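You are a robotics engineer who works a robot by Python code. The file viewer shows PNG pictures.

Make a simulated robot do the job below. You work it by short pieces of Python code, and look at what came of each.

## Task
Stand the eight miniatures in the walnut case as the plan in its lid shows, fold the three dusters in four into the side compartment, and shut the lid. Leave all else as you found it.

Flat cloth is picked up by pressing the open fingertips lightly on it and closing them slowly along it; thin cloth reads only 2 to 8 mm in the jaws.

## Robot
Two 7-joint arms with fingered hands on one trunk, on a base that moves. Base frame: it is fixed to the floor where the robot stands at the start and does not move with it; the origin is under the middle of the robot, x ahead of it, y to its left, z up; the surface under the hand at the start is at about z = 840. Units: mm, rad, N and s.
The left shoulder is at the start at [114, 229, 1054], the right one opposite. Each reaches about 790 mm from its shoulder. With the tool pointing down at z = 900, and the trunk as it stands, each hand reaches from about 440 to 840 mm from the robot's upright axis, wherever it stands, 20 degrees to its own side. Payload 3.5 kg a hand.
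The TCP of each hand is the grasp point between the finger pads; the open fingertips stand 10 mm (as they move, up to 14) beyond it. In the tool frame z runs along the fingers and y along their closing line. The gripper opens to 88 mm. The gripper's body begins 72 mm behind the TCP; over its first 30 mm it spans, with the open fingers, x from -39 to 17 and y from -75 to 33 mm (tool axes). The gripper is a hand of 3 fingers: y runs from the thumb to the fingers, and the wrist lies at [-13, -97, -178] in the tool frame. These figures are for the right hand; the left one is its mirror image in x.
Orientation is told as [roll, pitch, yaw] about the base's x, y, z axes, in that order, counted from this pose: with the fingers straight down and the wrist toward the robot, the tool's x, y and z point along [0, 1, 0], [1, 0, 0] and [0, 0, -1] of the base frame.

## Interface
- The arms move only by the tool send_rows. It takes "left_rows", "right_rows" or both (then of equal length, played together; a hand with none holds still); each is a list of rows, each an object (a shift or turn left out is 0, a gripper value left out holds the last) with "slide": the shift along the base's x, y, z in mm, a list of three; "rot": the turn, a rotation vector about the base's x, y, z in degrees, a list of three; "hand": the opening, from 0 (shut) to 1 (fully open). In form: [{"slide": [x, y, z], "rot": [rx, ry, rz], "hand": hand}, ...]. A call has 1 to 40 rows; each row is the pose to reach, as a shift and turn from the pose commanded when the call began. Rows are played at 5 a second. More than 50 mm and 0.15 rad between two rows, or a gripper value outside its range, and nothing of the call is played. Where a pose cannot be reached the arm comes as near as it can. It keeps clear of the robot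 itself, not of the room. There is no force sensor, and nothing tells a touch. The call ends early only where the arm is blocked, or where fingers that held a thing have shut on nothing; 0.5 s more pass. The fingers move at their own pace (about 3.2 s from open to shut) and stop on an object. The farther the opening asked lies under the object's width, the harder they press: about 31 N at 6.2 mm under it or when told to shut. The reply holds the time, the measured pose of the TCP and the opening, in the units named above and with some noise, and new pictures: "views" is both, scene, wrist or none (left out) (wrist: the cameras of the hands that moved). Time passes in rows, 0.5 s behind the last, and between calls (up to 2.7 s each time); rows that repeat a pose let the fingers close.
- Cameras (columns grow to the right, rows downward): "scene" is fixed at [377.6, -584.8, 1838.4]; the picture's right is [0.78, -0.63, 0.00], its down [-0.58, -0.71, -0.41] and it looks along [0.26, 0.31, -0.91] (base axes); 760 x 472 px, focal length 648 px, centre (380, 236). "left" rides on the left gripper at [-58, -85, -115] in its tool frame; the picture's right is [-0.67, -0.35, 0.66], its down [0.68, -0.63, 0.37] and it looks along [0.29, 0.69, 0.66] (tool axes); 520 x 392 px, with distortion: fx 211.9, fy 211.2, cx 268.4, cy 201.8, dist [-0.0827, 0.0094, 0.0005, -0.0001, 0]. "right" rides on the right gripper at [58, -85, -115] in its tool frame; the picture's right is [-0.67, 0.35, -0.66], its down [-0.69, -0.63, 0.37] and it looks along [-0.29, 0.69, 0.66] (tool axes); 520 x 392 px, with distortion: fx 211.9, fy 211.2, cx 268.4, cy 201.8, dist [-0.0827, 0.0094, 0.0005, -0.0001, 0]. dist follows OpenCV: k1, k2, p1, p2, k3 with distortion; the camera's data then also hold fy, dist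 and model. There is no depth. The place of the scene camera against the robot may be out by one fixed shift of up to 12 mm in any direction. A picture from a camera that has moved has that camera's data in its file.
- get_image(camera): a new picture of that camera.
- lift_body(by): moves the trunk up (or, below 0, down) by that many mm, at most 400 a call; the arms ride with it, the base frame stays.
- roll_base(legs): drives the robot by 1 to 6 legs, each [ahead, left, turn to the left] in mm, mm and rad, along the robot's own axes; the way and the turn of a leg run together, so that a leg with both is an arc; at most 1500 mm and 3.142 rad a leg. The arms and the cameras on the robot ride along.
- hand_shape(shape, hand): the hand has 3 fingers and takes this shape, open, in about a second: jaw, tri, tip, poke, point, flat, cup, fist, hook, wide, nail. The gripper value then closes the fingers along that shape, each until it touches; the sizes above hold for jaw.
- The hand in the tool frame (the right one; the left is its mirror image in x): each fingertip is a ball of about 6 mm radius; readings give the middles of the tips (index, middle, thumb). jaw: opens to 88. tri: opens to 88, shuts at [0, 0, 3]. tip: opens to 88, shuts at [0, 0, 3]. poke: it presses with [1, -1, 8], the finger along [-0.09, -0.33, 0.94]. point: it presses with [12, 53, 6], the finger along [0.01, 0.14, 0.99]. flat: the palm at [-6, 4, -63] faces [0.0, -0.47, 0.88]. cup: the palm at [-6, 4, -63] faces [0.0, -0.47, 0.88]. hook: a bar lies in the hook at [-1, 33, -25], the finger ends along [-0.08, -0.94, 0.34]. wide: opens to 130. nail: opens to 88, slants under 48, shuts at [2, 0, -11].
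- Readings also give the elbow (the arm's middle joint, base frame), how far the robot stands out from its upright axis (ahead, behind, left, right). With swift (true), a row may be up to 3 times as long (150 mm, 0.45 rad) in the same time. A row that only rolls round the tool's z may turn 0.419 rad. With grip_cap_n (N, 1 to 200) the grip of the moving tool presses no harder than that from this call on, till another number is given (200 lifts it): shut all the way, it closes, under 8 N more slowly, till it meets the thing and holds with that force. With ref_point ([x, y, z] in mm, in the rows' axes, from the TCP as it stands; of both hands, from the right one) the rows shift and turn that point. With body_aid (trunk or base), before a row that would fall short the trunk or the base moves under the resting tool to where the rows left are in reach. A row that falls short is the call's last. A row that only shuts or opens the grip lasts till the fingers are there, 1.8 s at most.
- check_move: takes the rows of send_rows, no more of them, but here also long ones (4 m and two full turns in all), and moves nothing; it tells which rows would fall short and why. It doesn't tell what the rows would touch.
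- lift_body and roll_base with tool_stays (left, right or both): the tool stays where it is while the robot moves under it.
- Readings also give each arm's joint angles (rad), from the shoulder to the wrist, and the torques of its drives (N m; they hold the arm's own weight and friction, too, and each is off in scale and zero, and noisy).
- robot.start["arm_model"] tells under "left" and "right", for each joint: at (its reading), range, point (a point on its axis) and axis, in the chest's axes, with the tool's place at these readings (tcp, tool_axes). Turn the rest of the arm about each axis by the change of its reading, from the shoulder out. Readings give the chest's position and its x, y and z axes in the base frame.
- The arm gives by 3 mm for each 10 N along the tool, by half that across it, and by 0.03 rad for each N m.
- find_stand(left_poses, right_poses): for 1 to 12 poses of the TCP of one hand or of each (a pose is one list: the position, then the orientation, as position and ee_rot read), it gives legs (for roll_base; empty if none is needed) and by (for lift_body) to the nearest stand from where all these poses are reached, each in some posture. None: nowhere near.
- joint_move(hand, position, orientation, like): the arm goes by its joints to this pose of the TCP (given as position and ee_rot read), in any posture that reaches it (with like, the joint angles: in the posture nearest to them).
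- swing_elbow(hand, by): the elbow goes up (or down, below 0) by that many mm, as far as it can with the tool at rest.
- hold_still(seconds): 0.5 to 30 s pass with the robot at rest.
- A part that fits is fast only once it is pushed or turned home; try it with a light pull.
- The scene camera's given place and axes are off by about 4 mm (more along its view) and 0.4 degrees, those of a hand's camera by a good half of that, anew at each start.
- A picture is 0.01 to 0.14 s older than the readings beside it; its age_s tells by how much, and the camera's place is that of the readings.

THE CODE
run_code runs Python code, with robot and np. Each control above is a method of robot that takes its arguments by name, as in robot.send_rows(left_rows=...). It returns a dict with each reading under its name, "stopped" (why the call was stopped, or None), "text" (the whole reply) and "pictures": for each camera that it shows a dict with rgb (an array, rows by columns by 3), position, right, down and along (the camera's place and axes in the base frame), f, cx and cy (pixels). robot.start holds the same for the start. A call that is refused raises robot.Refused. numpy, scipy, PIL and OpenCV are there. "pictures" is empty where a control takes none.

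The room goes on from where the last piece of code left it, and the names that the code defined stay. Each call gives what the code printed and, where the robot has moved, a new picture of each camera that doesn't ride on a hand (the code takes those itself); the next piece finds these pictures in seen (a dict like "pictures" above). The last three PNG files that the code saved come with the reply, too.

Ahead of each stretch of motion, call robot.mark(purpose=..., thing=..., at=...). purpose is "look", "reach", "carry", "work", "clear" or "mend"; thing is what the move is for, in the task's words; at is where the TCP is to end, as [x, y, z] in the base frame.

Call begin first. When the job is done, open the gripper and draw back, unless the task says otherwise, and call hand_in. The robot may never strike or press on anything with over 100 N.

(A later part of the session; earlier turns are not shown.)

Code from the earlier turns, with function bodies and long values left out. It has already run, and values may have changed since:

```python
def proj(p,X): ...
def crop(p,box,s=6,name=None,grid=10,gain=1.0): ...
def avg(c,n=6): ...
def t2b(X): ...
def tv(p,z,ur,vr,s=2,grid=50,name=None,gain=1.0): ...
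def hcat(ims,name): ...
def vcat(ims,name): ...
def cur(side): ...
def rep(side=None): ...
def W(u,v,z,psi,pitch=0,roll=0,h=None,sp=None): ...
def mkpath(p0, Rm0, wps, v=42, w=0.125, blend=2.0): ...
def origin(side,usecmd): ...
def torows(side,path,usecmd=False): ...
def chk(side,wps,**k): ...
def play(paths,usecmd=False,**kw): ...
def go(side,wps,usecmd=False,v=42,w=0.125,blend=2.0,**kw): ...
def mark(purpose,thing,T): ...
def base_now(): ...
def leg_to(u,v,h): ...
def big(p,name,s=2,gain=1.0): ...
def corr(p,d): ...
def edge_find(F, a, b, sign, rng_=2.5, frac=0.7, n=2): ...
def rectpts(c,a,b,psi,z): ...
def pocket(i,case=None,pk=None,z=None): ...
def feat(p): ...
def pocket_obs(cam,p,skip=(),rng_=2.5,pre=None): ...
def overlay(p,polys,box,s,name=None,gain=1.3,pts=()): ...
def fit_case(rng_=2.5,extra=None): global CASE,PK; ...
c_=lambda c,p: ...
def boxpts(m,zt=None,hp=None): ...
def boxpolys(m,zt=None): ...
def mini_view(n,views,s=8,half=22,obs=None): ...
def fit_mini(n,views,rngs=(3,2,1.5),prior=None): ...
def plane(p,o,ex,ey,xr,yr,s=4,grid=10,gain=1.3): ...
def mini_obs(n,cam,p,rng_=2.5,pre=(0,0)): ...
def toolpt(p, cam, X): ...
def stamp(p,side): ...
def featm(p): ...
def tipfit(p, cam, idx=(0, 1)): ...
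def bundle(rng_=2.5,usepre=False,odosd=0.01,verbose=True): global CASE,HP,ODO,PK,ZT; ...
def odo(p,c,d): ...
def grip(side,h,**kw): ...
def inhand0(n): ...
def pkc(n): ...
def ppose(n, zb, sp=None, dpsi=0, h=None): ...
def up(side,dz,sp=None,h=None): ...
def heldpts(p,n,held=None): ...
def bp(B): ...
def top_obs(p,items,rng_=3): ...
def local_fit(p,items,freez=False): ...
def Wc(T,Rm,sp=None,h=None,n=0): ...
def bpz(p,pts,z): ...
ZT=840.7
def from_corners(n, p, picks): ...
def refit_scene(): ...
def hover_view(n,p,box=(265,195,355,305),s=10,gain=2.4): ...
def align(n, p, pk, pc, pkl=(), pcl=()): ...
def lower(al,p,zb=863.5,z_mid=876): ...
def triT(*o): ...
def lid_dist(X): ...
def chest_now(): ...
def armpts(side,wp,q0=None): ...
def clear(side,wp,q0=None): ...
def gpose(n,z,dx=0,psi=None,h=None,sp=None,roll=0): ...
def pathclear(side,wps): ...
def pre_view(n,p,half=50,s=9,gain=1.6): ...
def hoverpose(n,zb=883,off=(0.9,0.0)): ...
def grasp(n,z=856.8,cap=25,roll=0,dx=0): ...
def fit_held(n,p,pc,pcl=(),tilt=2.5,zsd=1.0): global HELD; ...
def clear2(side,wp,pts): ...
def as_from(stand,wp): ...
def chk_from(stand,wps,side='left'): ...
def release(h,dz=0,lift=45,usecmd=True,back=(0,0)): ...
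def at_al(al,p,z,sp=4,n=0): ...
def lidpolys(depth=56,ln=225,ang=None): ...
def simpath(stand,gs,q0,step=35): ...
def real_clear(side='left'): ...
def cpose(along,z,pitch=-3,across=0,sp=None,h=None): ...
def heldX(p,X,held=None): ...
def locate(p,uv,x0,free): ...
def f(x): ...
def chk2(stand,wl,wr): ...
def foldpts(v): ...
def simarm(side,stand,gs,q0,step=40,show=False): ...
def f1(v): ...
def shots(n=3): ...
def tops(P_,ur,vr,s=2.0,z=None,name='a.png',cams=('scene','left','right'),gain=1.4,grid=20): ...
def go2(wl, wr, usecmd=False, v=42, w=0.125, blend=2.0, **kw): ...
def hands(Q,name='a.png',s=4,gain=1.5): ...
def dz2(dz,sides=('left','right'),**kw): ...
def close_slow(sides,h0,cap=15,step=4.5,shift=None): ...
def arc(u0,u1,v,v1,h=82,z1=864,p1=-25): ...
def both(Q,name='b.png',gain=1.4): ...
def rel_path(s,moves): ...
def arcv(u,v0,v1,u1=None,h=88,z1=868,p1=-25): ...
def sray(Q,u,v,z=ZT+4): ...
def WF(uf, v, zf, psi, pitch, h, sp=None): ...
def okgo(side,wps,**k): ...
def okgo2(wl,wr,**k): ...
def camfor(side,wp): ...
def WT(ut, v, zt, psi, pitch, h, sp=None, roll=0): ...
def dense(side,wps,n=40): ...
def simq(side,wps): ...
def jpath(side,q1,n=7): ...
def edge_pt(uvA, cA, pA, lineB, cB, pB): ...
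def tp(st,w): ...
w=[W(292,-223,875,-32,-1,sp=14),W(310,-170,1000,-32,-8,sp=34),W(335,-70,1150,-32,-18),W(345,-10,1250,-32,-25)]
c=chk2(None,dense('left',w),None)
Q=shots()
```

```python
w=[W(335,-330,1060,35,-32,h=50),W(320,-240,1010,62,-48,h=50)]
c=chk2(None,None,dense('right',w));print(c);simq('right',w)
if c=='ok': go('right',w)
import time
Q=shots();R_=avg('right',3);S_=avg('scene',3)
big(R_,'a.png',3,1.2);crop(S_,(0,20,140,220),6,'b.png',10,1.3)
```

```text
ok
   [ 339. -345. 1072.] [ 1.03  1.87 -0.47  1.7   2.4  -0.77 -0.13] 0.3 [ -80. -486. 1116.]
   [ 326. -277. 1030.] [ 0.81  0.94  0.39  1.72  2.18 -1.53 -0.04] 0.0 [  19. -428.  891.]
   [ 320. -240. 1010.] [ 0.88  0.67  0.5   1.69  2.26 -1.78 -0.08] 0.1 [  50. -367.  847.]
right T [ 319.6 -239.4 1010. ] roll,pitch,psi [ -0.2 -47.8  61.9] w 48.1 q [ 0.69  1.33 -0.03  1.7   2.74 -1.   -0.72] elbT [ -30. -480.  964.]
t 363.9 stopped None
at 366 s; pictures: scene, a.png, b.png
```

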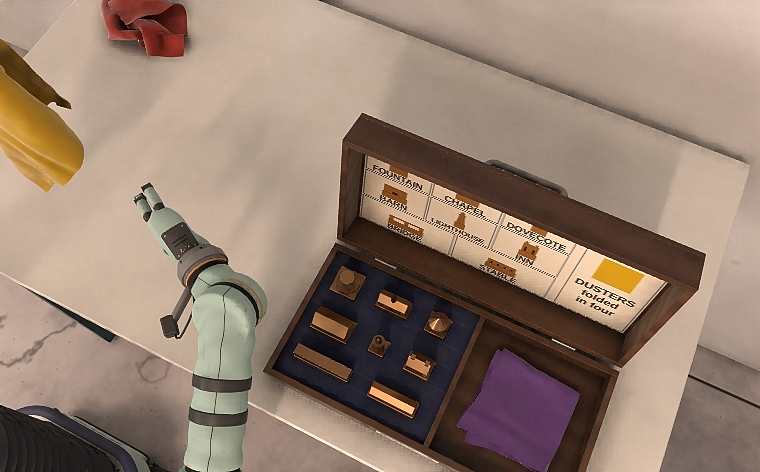

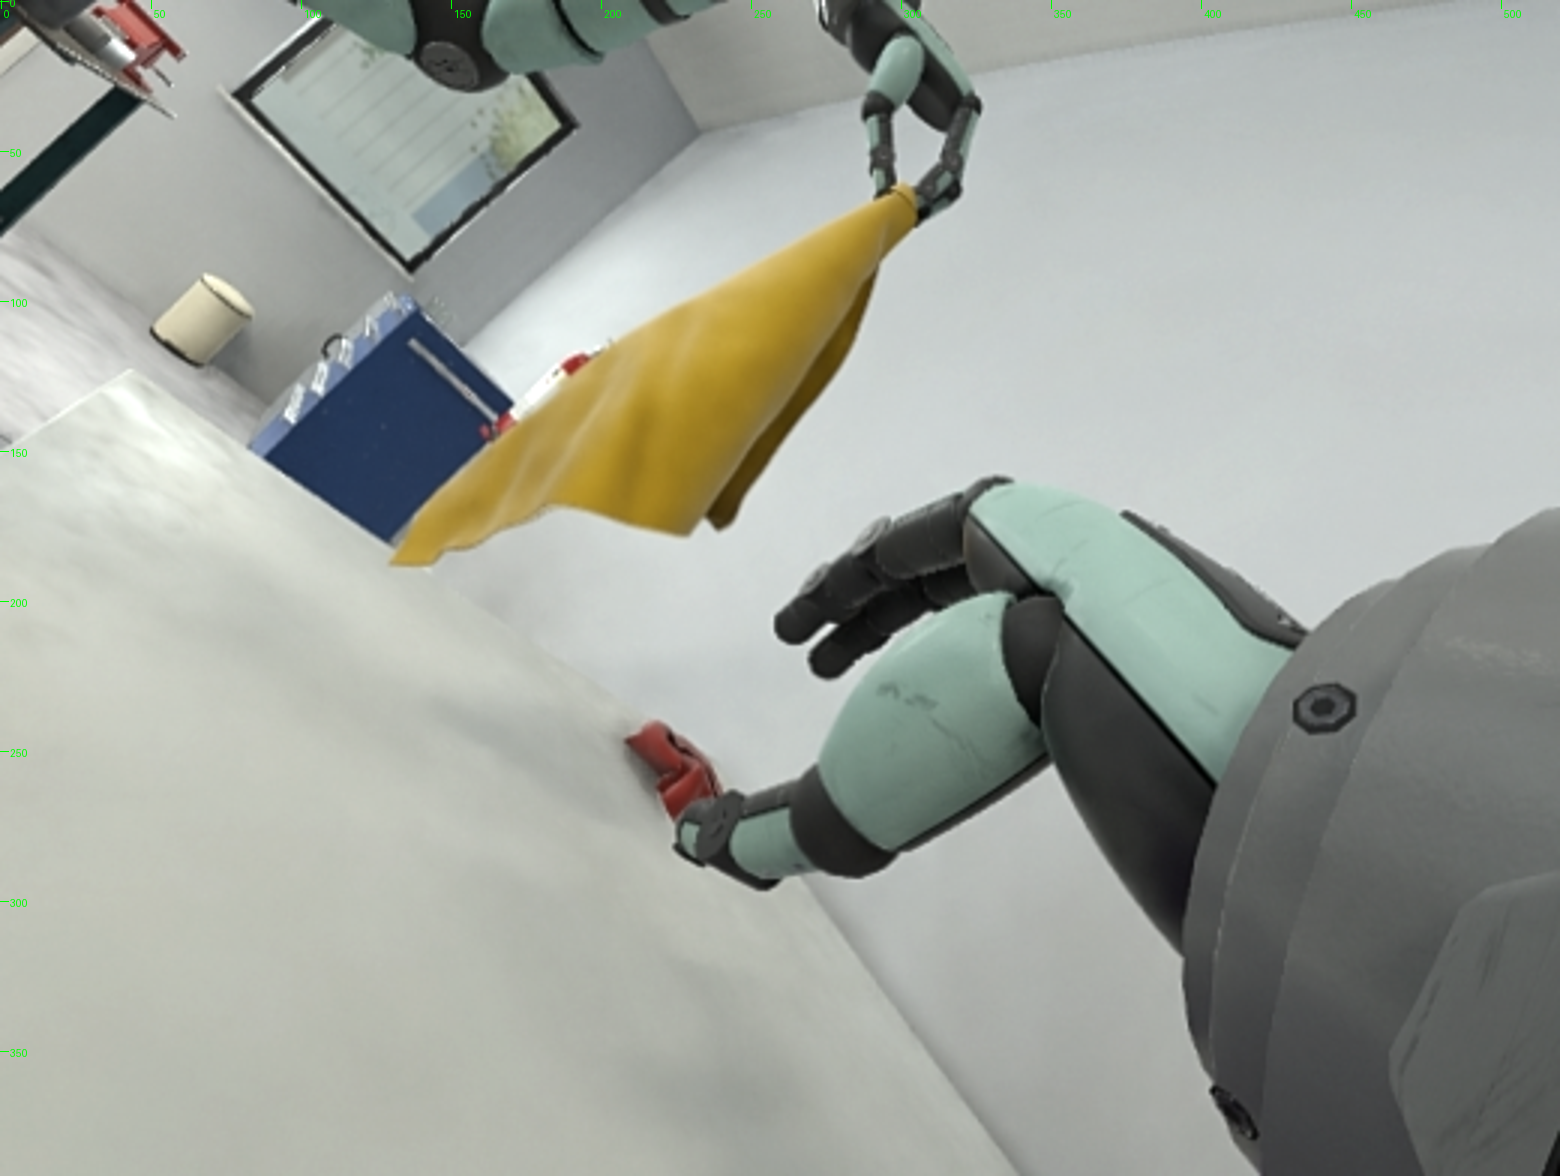

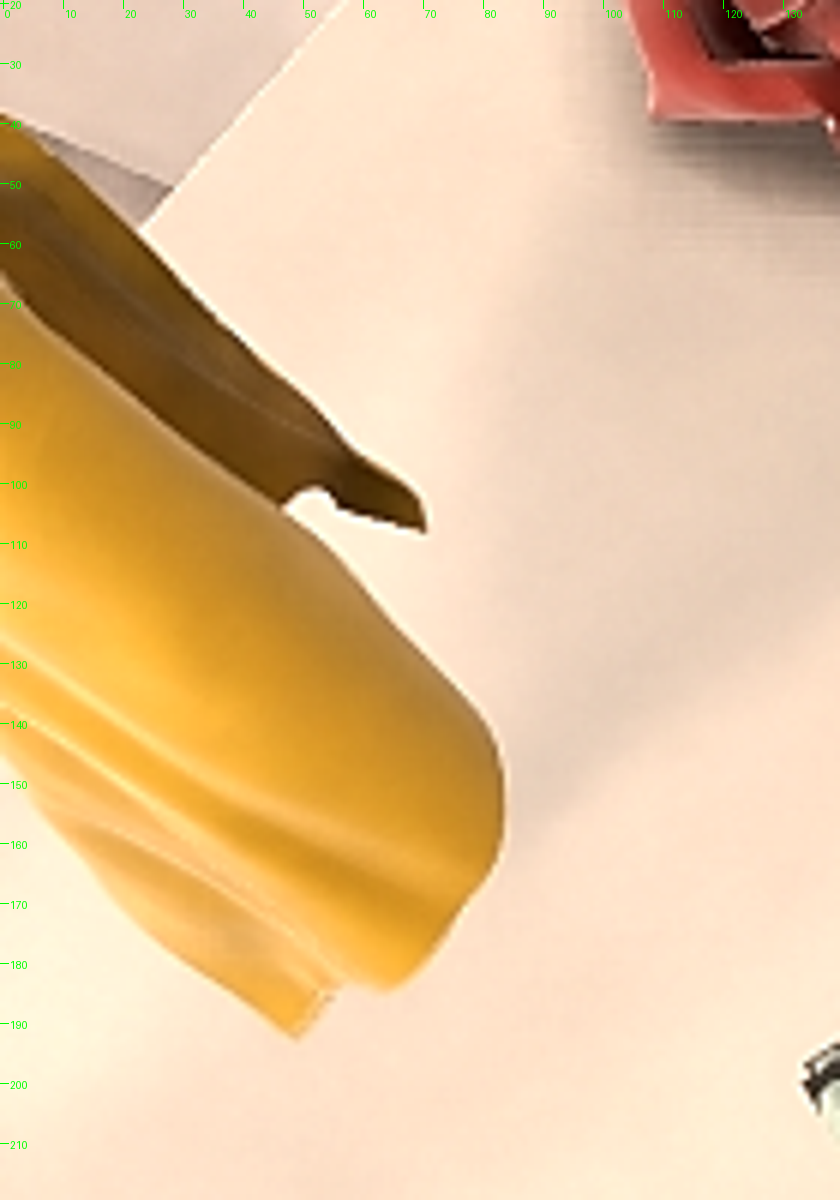

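```python
Q=shots();R_=Q['right'];S_=Q['scene'];L_=Q['left']
hcat([crop(R_,(120,55,320,200),5,None,10,1.4),crop(L_,(250,200,520,392),3,None,20,1.0)],'a.png')
print(triT(('right',R_,(130,188)),('scene',S_,(49,192))))
for uv in ((235,172),(240,176.5),(245,175)):print(uv,triT(('right',R_,uv),('scene',S_,(70,108))))
print(triT(('right',R_,(229,178)),('scene',S_,(83,155))))
print(triT(('right',R_,(186,168)),('scene',S_,(63,185))))
```

```text
(array([303.9, -11.7, 920.2]), [3.2, 2.9])
(235, 172) (array([ 395.5,  -46.3, 1046.9]), [0.6, 0.7])
(240, 176.5) (array([ 399.1,  -50.9, 1048.1]), [2.7, 3.2])
(245, 175) (array([ 397.4,  -57.9, 1055.4]), [3.6, 4.3])
(array([ 349.3, -104.9, 1032.4]), [4.9, 4.6])
(array([ 306. ,  -87.4, 1003.7]), [6.4, 5.4])
at 369 s; pictures: a.png
```

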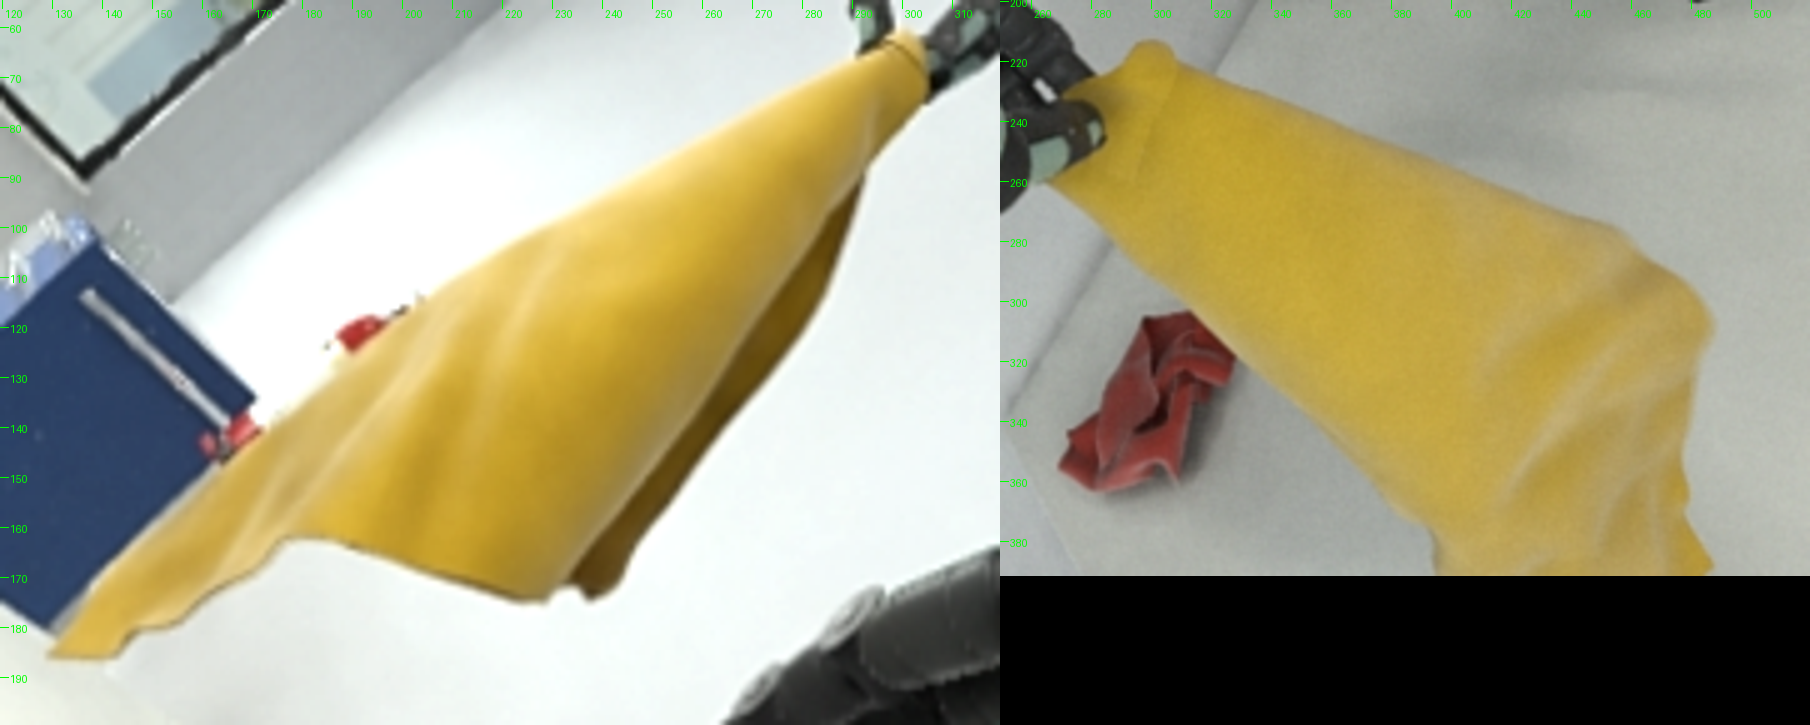

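```python
for g in ((335,-30,1250,-100,-25),(335,-30,1250,-105,-35),(320,-30,1250,-115,-30)):
    print(g,chk2(None,dense('left',[W(*g)]),None)[:130])
simq('left',[W(335,-30,1250,-105,-30)])
```

```text
(335, -30, 1250, -100, -25) left hand would fall short: row 11, 12 (row 11: the arm is stretched; short by 3.0 mm and 0.122 rad; no clear posture reaches the 
(335, -30, 1250, -105, -35) left hand would fall short: row 12, 13 (row 12: the arm is stretched; short by 2.0 mm and 0.105 rad; no clear posture reaches the 
(320, -30, 1250, -115, -30) left hand would fall short: row 11, 12, 13, 14 (row 11: the arm is stretched; short by 2.0 mm and 0.052 rad; no clear posture reac
   [ 343.  -15. 1250.] [ 2.1   0.6  -0.53  1.22  1.81 -1.62  0.7 ] 0.0 [ 161.  287. 1149.]
   [ 339.  -23. 1250.] [ 2.09  0.39 -0.13  0.87  2.01 -1.88  0.22] 0.0 [ 164.  235. 1136.]
   [ 335.  -30. 1250.] [ 2.4   0.22  1.36  0.21  1.02 -2.31 -0.21] 25.6 [ 130.  201. 1199.]
   [ 335.  -30. 1250.] [ 2.4   0.21  1.39  0.24  1.02 -2.36 -0.2 ] 31.4 [ 131.  197. 1196.]
at 372 s; pictures: scene
```

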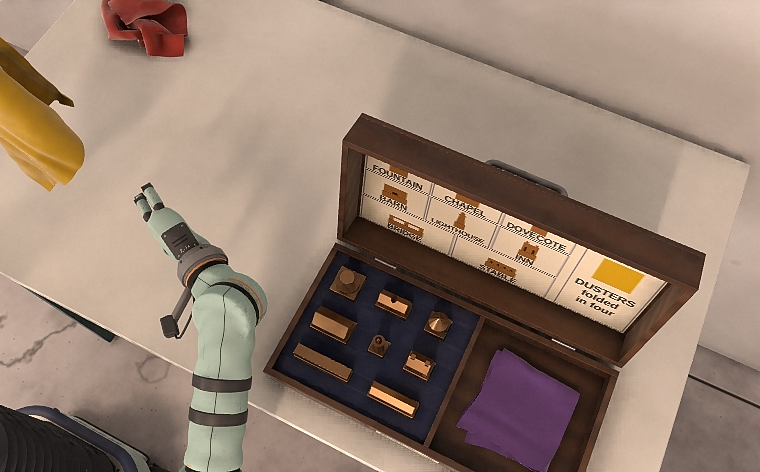

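```python
w=[W(300,-5,1200,-105,-30)]
simq('left',w)
if chk2(None,dense('left',w),None)=='ok': go('left',w,usecmd=True,w=0.1,blend=3)
else: print('no')
Q=shots();R_=Q['right'];S_=Q['scene'];L_=Q['left']
hcat([crop(R_,(80,30,300,220),5,None,10,1.5),crop(S_,(0,60,130,250),5,None,10,1.3)],'a.png');big(L_,'b.png',2,1.0)
```

```text
[ 333.   -9. 1236.] [ 2.06  0.65 -0.55  1.33  1.82 -1.61  0.75] 0.0 [ 162.  304. 1139.]
   [ 316.   -7. 1218.] [ 1.93  0.48 -0.21  1.18  2.08 -1.82  0.34] 0.0 [ 176.  273. 1092.]
   [ 301.   -5. 1201.] [ 1.97  0.3   0.08  0.89  2.37 -2.26  0.18] 0.1 [ 173.  224. 1092.]
   [ 300.   -5. 1200.] [ 1.97  0.29  0.09  0.86  2.39 -2.29  0.17] 0.2 [ 173.  222. 1094.]
left T [ 301.3   -5.5 1200.6] roll,pitch,psi [  -0.3  -29.8 -105.3] w 6.8 q [ 2.01  0.48 -0.35  0.86  2.65 -2.   -0.04] elbT [ 170.  264. 1116.]
t 378.7 stopped None
at 380 s; pictures: scene, a.png, b.png
```

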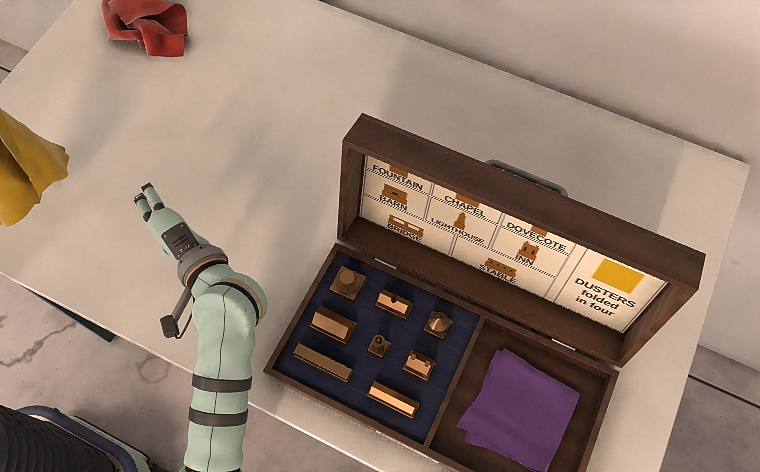

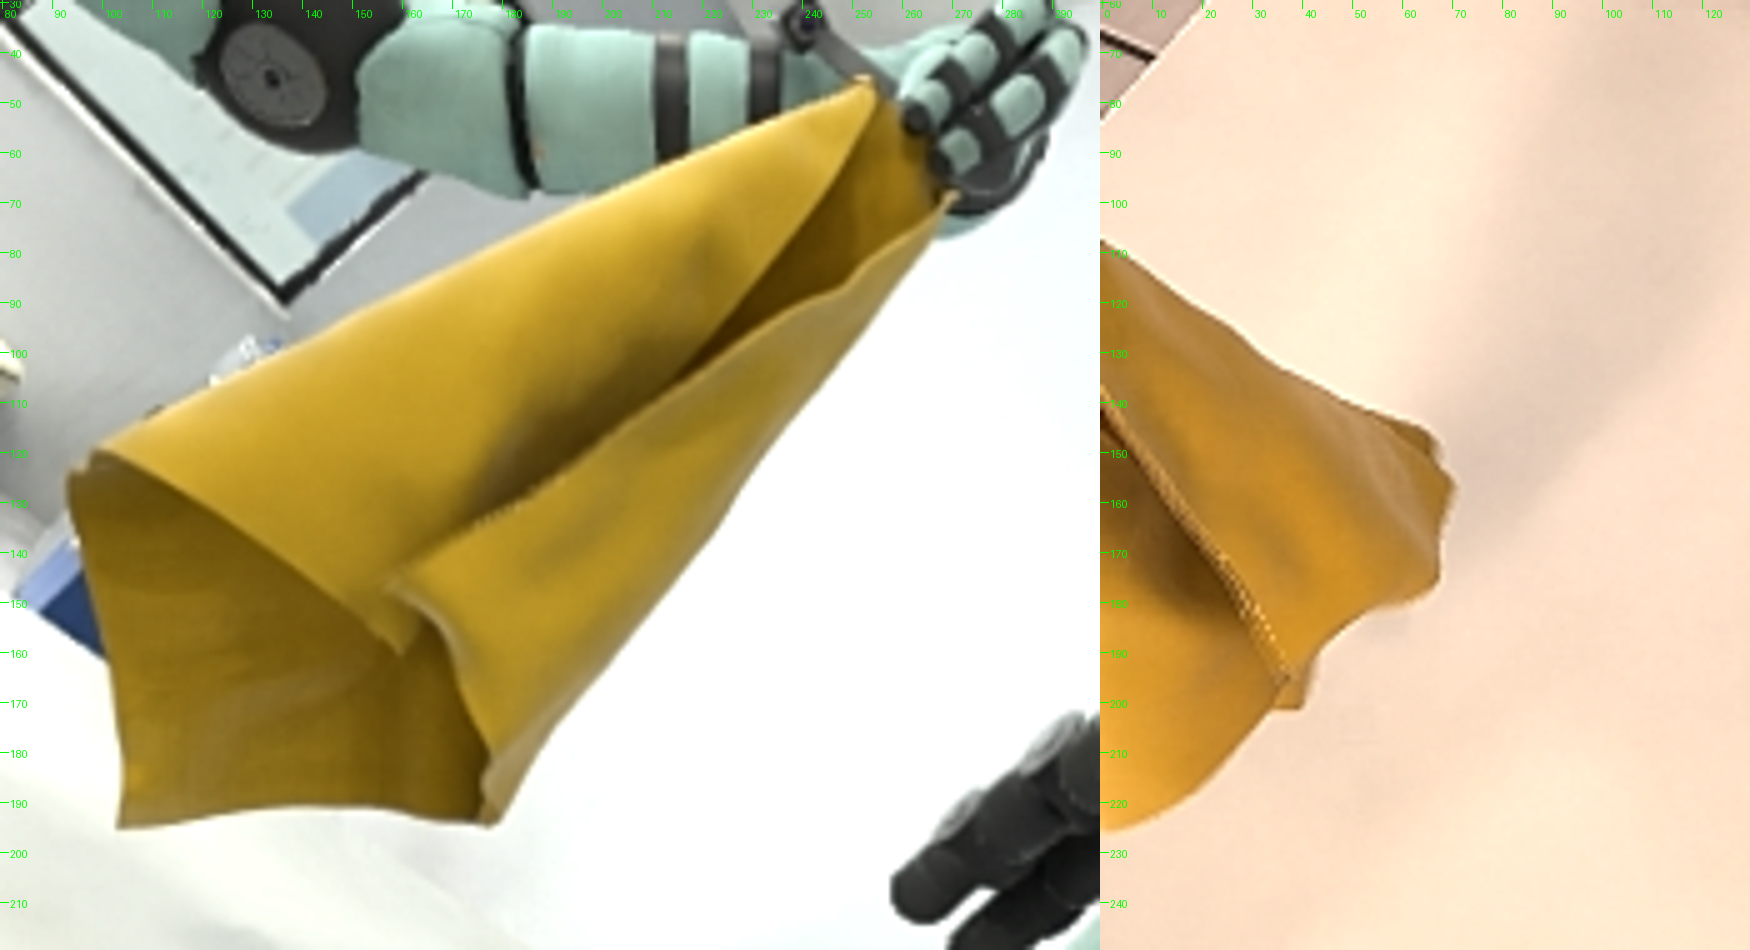

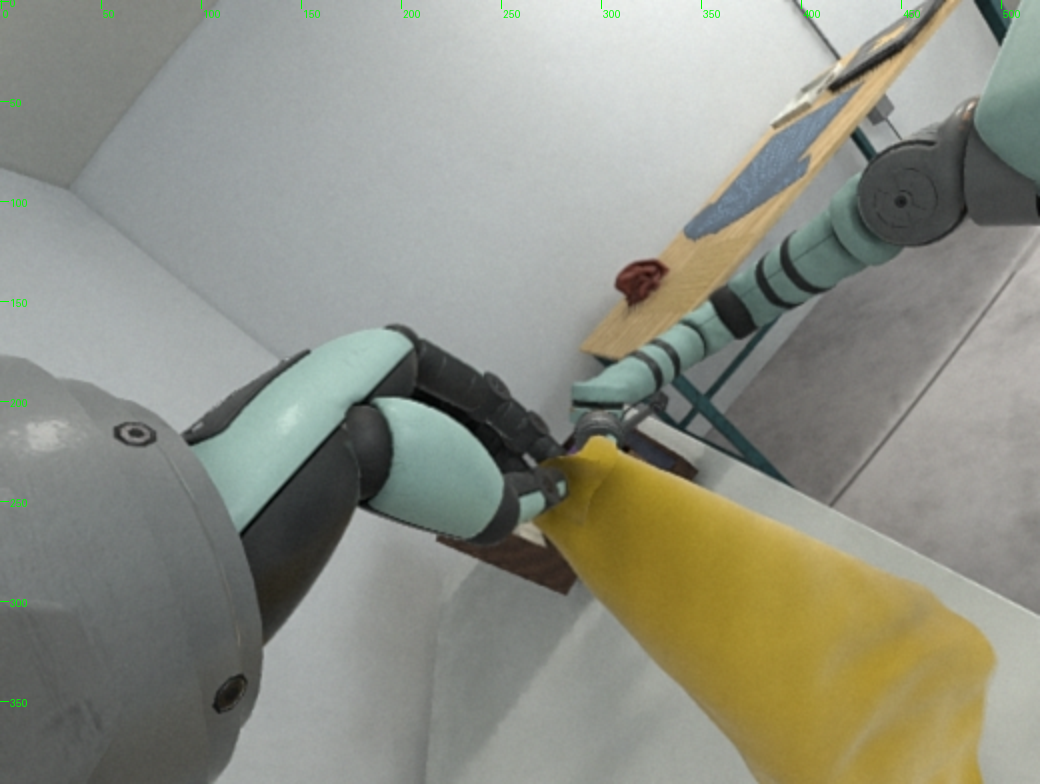

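```python
Q=shots();R_=Q['right'];S_=Q['scene'];L_=Q['left']
hcat([crop(R_,(125,115,205,195),11,None,10,1.7),crop(S_,(0,150,80,230),11,None,10,1.2)],'a.png')
```

```text
at 381 s; pictures: a.png
```

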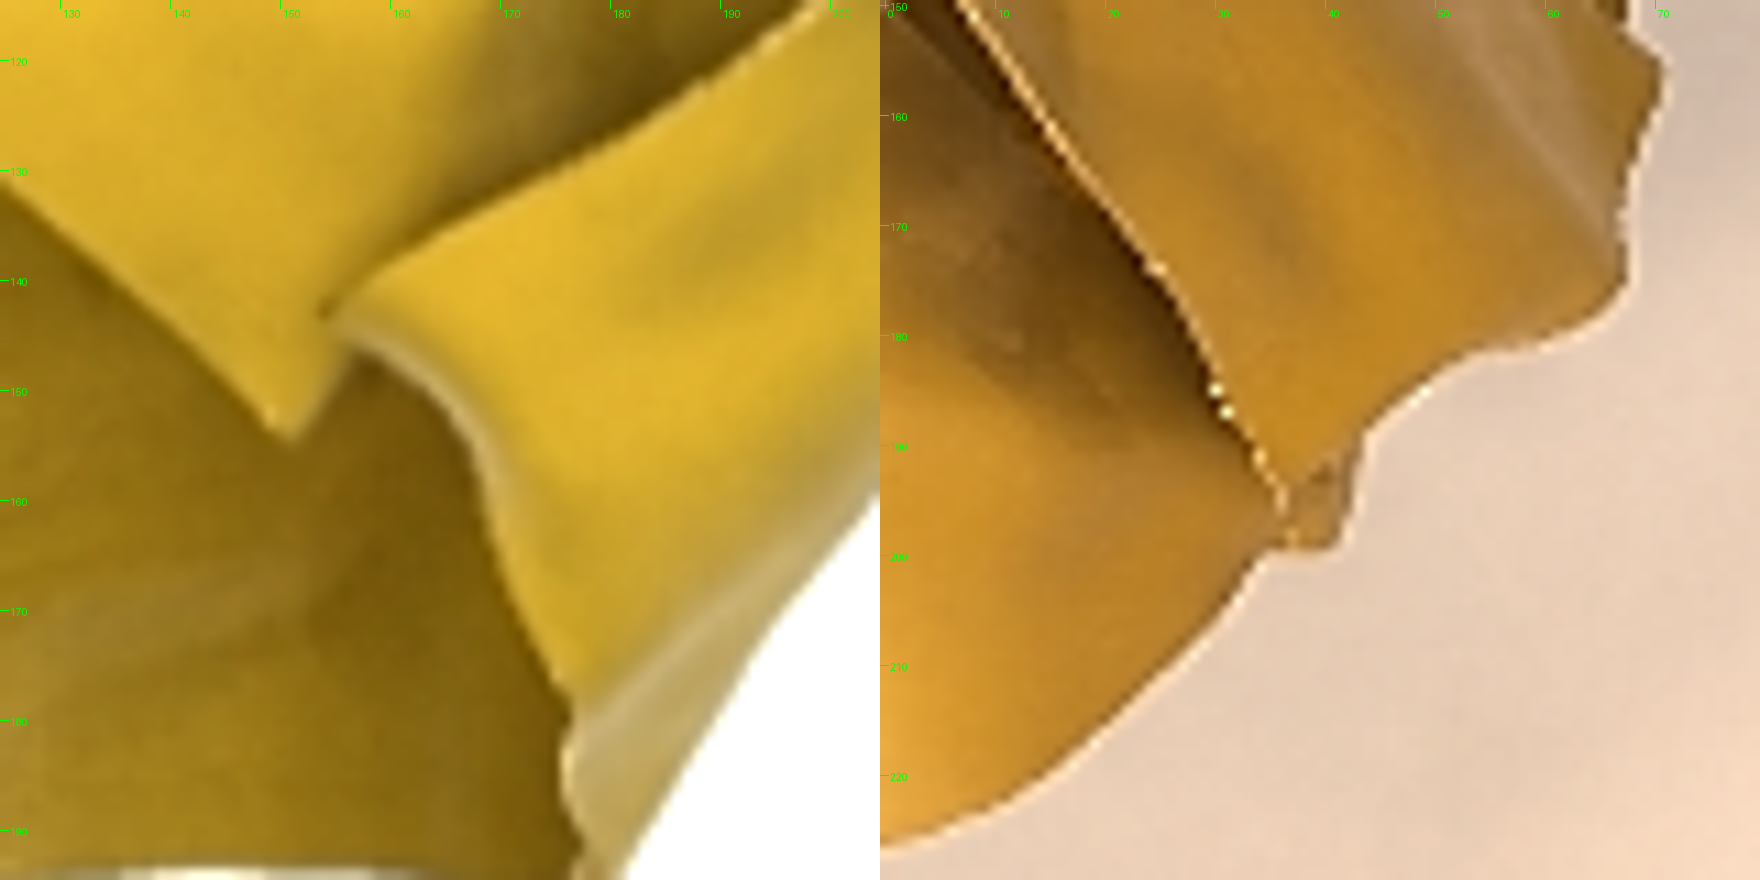

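```python
w=[W(395,-50,1195,-78,-30),W(395,-48,1165,-78,-28,sp=15),W(372,55,1060,-78,-20,sp=26),W(352,150,965,-78,-12,sp=26)]
c=chk2(None,dense('left',w+[W(335,225,880,-78,-5)]),None);print(c);simq('left',w)
if c=='ok': go('left',w,usecmd=True,w=0.1)
Q=shots();R_=Q['right'];S_=Q['scene'];L_=Q['left']
both(Q,'a.png',1.2);tops(Q,(160,560),(-160,260),1.4,z=ZT+4,name='b.png',gain=1.1)
```

```text
ok
   [ 373.  -40. 1196.] [ 2.04  0.25  0.09  0.7   1.87 -1.9  -0.03] 0.0 [ 167.  206. 1111.]
   [ 391.  -29. 1145.] [ 1.89  0.27 -0.01  0.9   1.81 -1.85  0.05] 0.0 [ 177.  222. 1065.]
   [ 375.   42. 1073.] [ 1.63  0.47 -0.17  1.24  2.02 -1.89  0.15] 0.0 [ 178.  298. 1002.]
   [ 360.  114. 1001.] [ 1.43  0.67 -0.26  1.43  2.14 -1.88  0.11] 0.0 [155. 370. 963.]
   [352. 150. 965.] [ 1.33  0.76 -0.28  1.5   2.18 -1.87  0.06] 0.0 [138. 401. 950.]
left T [352.2 149.9 965.3] roll,pitch,psi [ -0.1 -12.1 -78.1] w 6.8 q [ 1.37  0.87 -0.41  1.51  2.23 -1.71 -0.01] elbT [131. 422. 972.]
t 385.5 stopped None
at 386 s; pictures: scene, a.png, b.png
```

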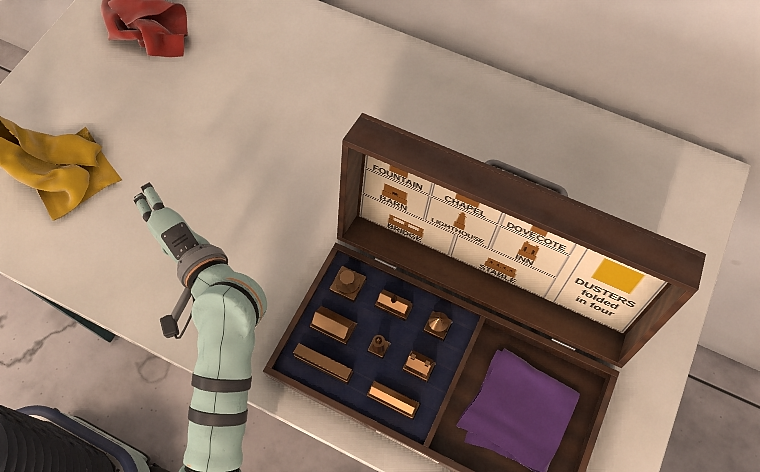

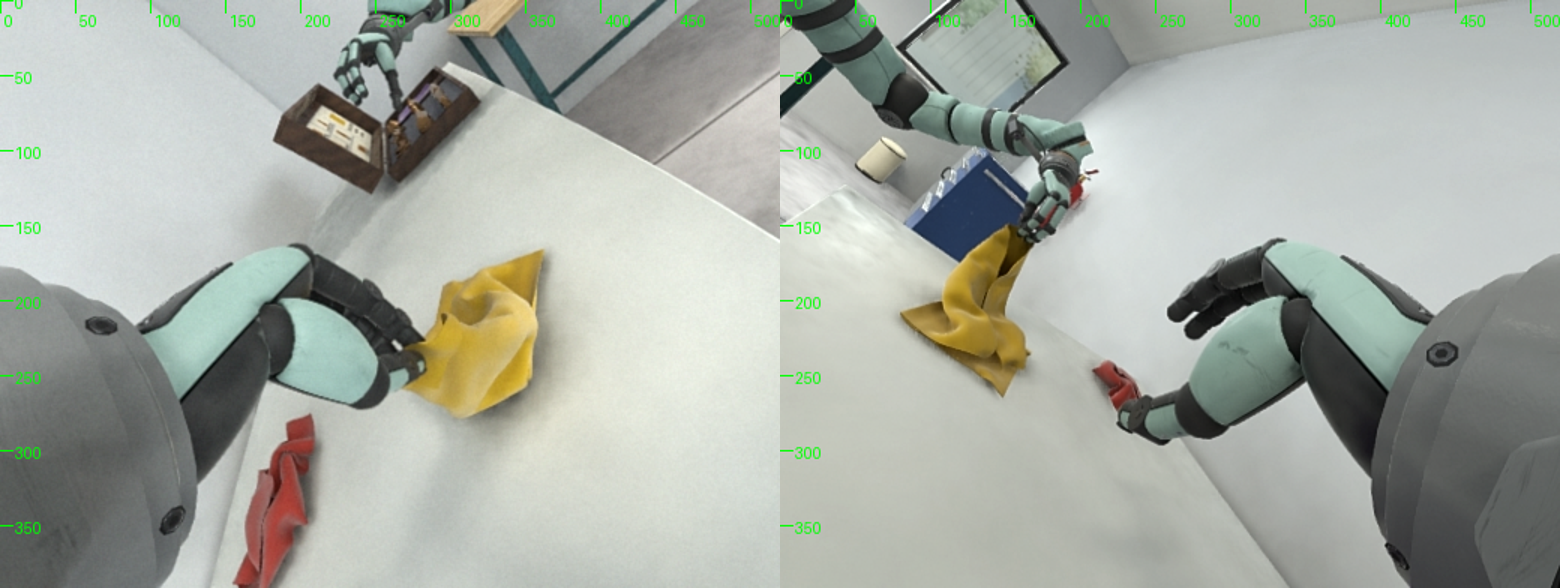

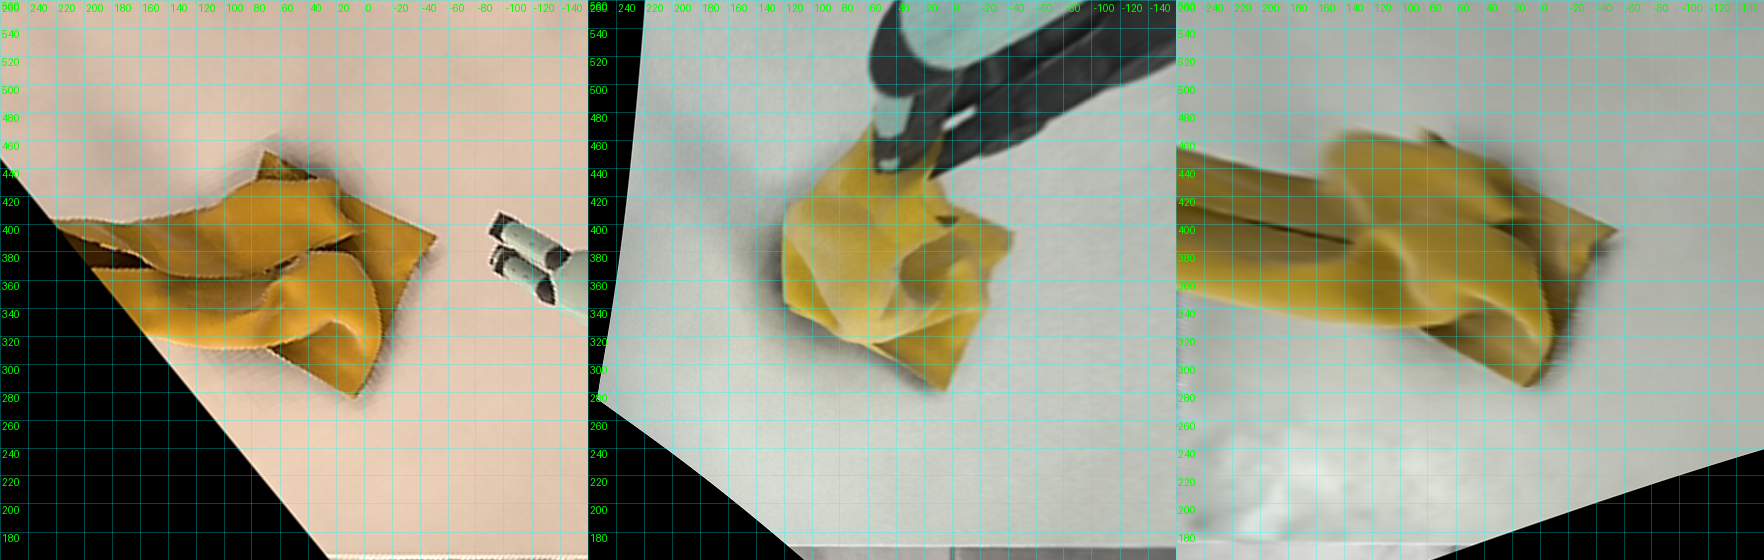

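```python
Q=shots()
print(rep() if callable(rep) else '')
both(Q,'b0.png')
tops(Q,(150,650),(-250,300),1.6,845,'t0.png')
```

```text
left T [352.2 149.9 965.3] roll,pitch,psi [ -0.1 -12.1 -78.1] w 6.8 q [ 1.37  0.87 -0.41  1.51  2.23 -1.71 -0.01] elbT [131. 422. 972.]
right T [ 319.6 -239.2 1010.1] roll,pitch,psi [ -0.2 -47.8  61.9] w 48.1 q [ 0.69  1.33 -0.03  1.7   2.74 -1.   -0.72] elbT [ -30. -481.  965.]
t 385.5 stopped None
None
at 386 s; pictures: b0.png
```

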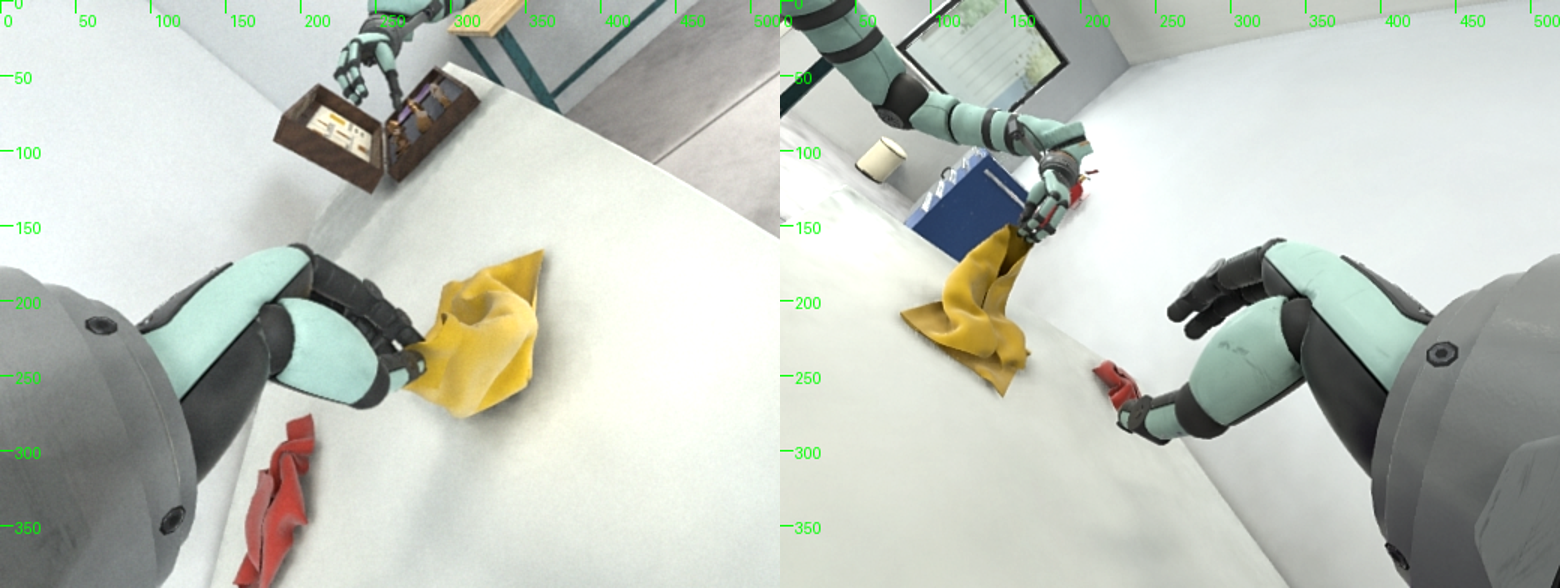

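```python
import inspect
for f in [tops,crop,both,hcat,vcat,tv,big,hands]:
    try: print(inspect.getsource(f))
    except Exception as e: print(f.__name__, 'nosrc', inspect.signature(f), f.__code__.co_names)
print(Q.keys())
a=crop(Q['right'],(60,130,200,280),6,None,10,1.5)
b=crop(Q['left'],(250,150,390,300),6,None,10,1.4)
print(type(a))
```

```text
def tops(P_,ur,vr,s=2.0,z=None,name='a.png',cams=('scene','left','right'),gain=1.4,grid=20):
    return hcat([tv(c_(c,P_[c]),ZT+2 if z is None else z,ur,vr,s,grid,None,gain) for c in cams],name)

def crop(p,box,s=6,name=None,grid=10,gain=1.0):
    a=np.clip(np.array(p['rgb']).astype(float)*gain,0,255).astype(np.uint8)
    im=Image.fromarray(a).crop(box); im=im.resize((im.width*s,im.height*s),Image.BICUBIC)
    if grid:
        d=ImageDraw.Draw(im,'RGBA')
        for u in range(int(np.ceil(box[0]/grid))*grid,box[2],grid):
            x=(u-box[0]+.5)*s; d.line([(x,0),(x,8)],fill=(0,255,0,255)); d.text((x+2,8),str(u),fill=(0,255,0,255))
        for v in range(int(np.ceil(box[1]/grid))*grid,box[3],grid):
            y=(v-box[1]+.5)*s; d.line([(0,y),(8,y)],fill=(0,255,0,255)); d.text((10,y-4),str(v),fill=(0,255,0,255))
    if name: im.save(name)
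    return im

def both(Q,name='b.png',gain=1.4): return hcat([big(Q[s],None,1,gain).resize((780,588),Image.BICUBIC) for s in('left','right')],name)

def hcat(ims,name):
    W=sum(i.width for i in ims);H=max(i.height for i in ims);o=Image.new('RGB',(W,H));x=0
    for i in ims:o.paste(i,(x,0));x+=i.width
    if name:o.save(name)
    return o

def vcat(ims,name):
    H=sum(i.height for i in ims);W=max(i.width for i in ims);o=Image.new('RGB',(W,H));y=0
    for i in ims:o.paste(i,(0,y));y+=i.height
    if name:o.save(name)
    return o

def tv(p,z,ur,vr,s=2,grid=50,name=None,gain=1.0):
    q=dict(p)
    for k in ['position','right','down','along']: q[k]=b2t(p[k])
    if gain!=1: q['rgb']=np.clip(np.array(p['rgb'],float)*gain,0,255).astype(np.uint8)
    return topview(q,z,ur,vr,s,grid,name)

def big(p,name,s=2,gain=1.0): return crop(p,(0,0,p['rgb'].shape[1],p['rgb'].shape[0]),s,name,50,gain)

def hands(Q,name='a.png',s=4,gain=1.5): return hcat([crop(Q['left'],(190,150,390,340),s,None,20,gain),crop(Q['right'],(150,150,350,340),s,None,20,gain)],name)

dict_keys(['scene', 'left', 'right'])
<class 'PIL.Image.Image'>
at 386 s; pictures: none, as the robot has not moved
```

```python
Q=shots(5)
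a=crop(Q['right'],(60,130,200,280),6,None,10,1.5)
b=crop(Q['left'],(250,150,390,300),6,None,10,1.4)
hcat([a,b],'c1.png')
print(proj(c_('scene',Q['scene']),t2b([352,50,845])) if False else '')
big(Q['scene'],'s1.png',2,1.1)
tops(Q,(200,600),(-150,250),1.5,845,'t1.png')
```

```text
at 386 s; pictures: c1.png, s1.png, t1.png
```

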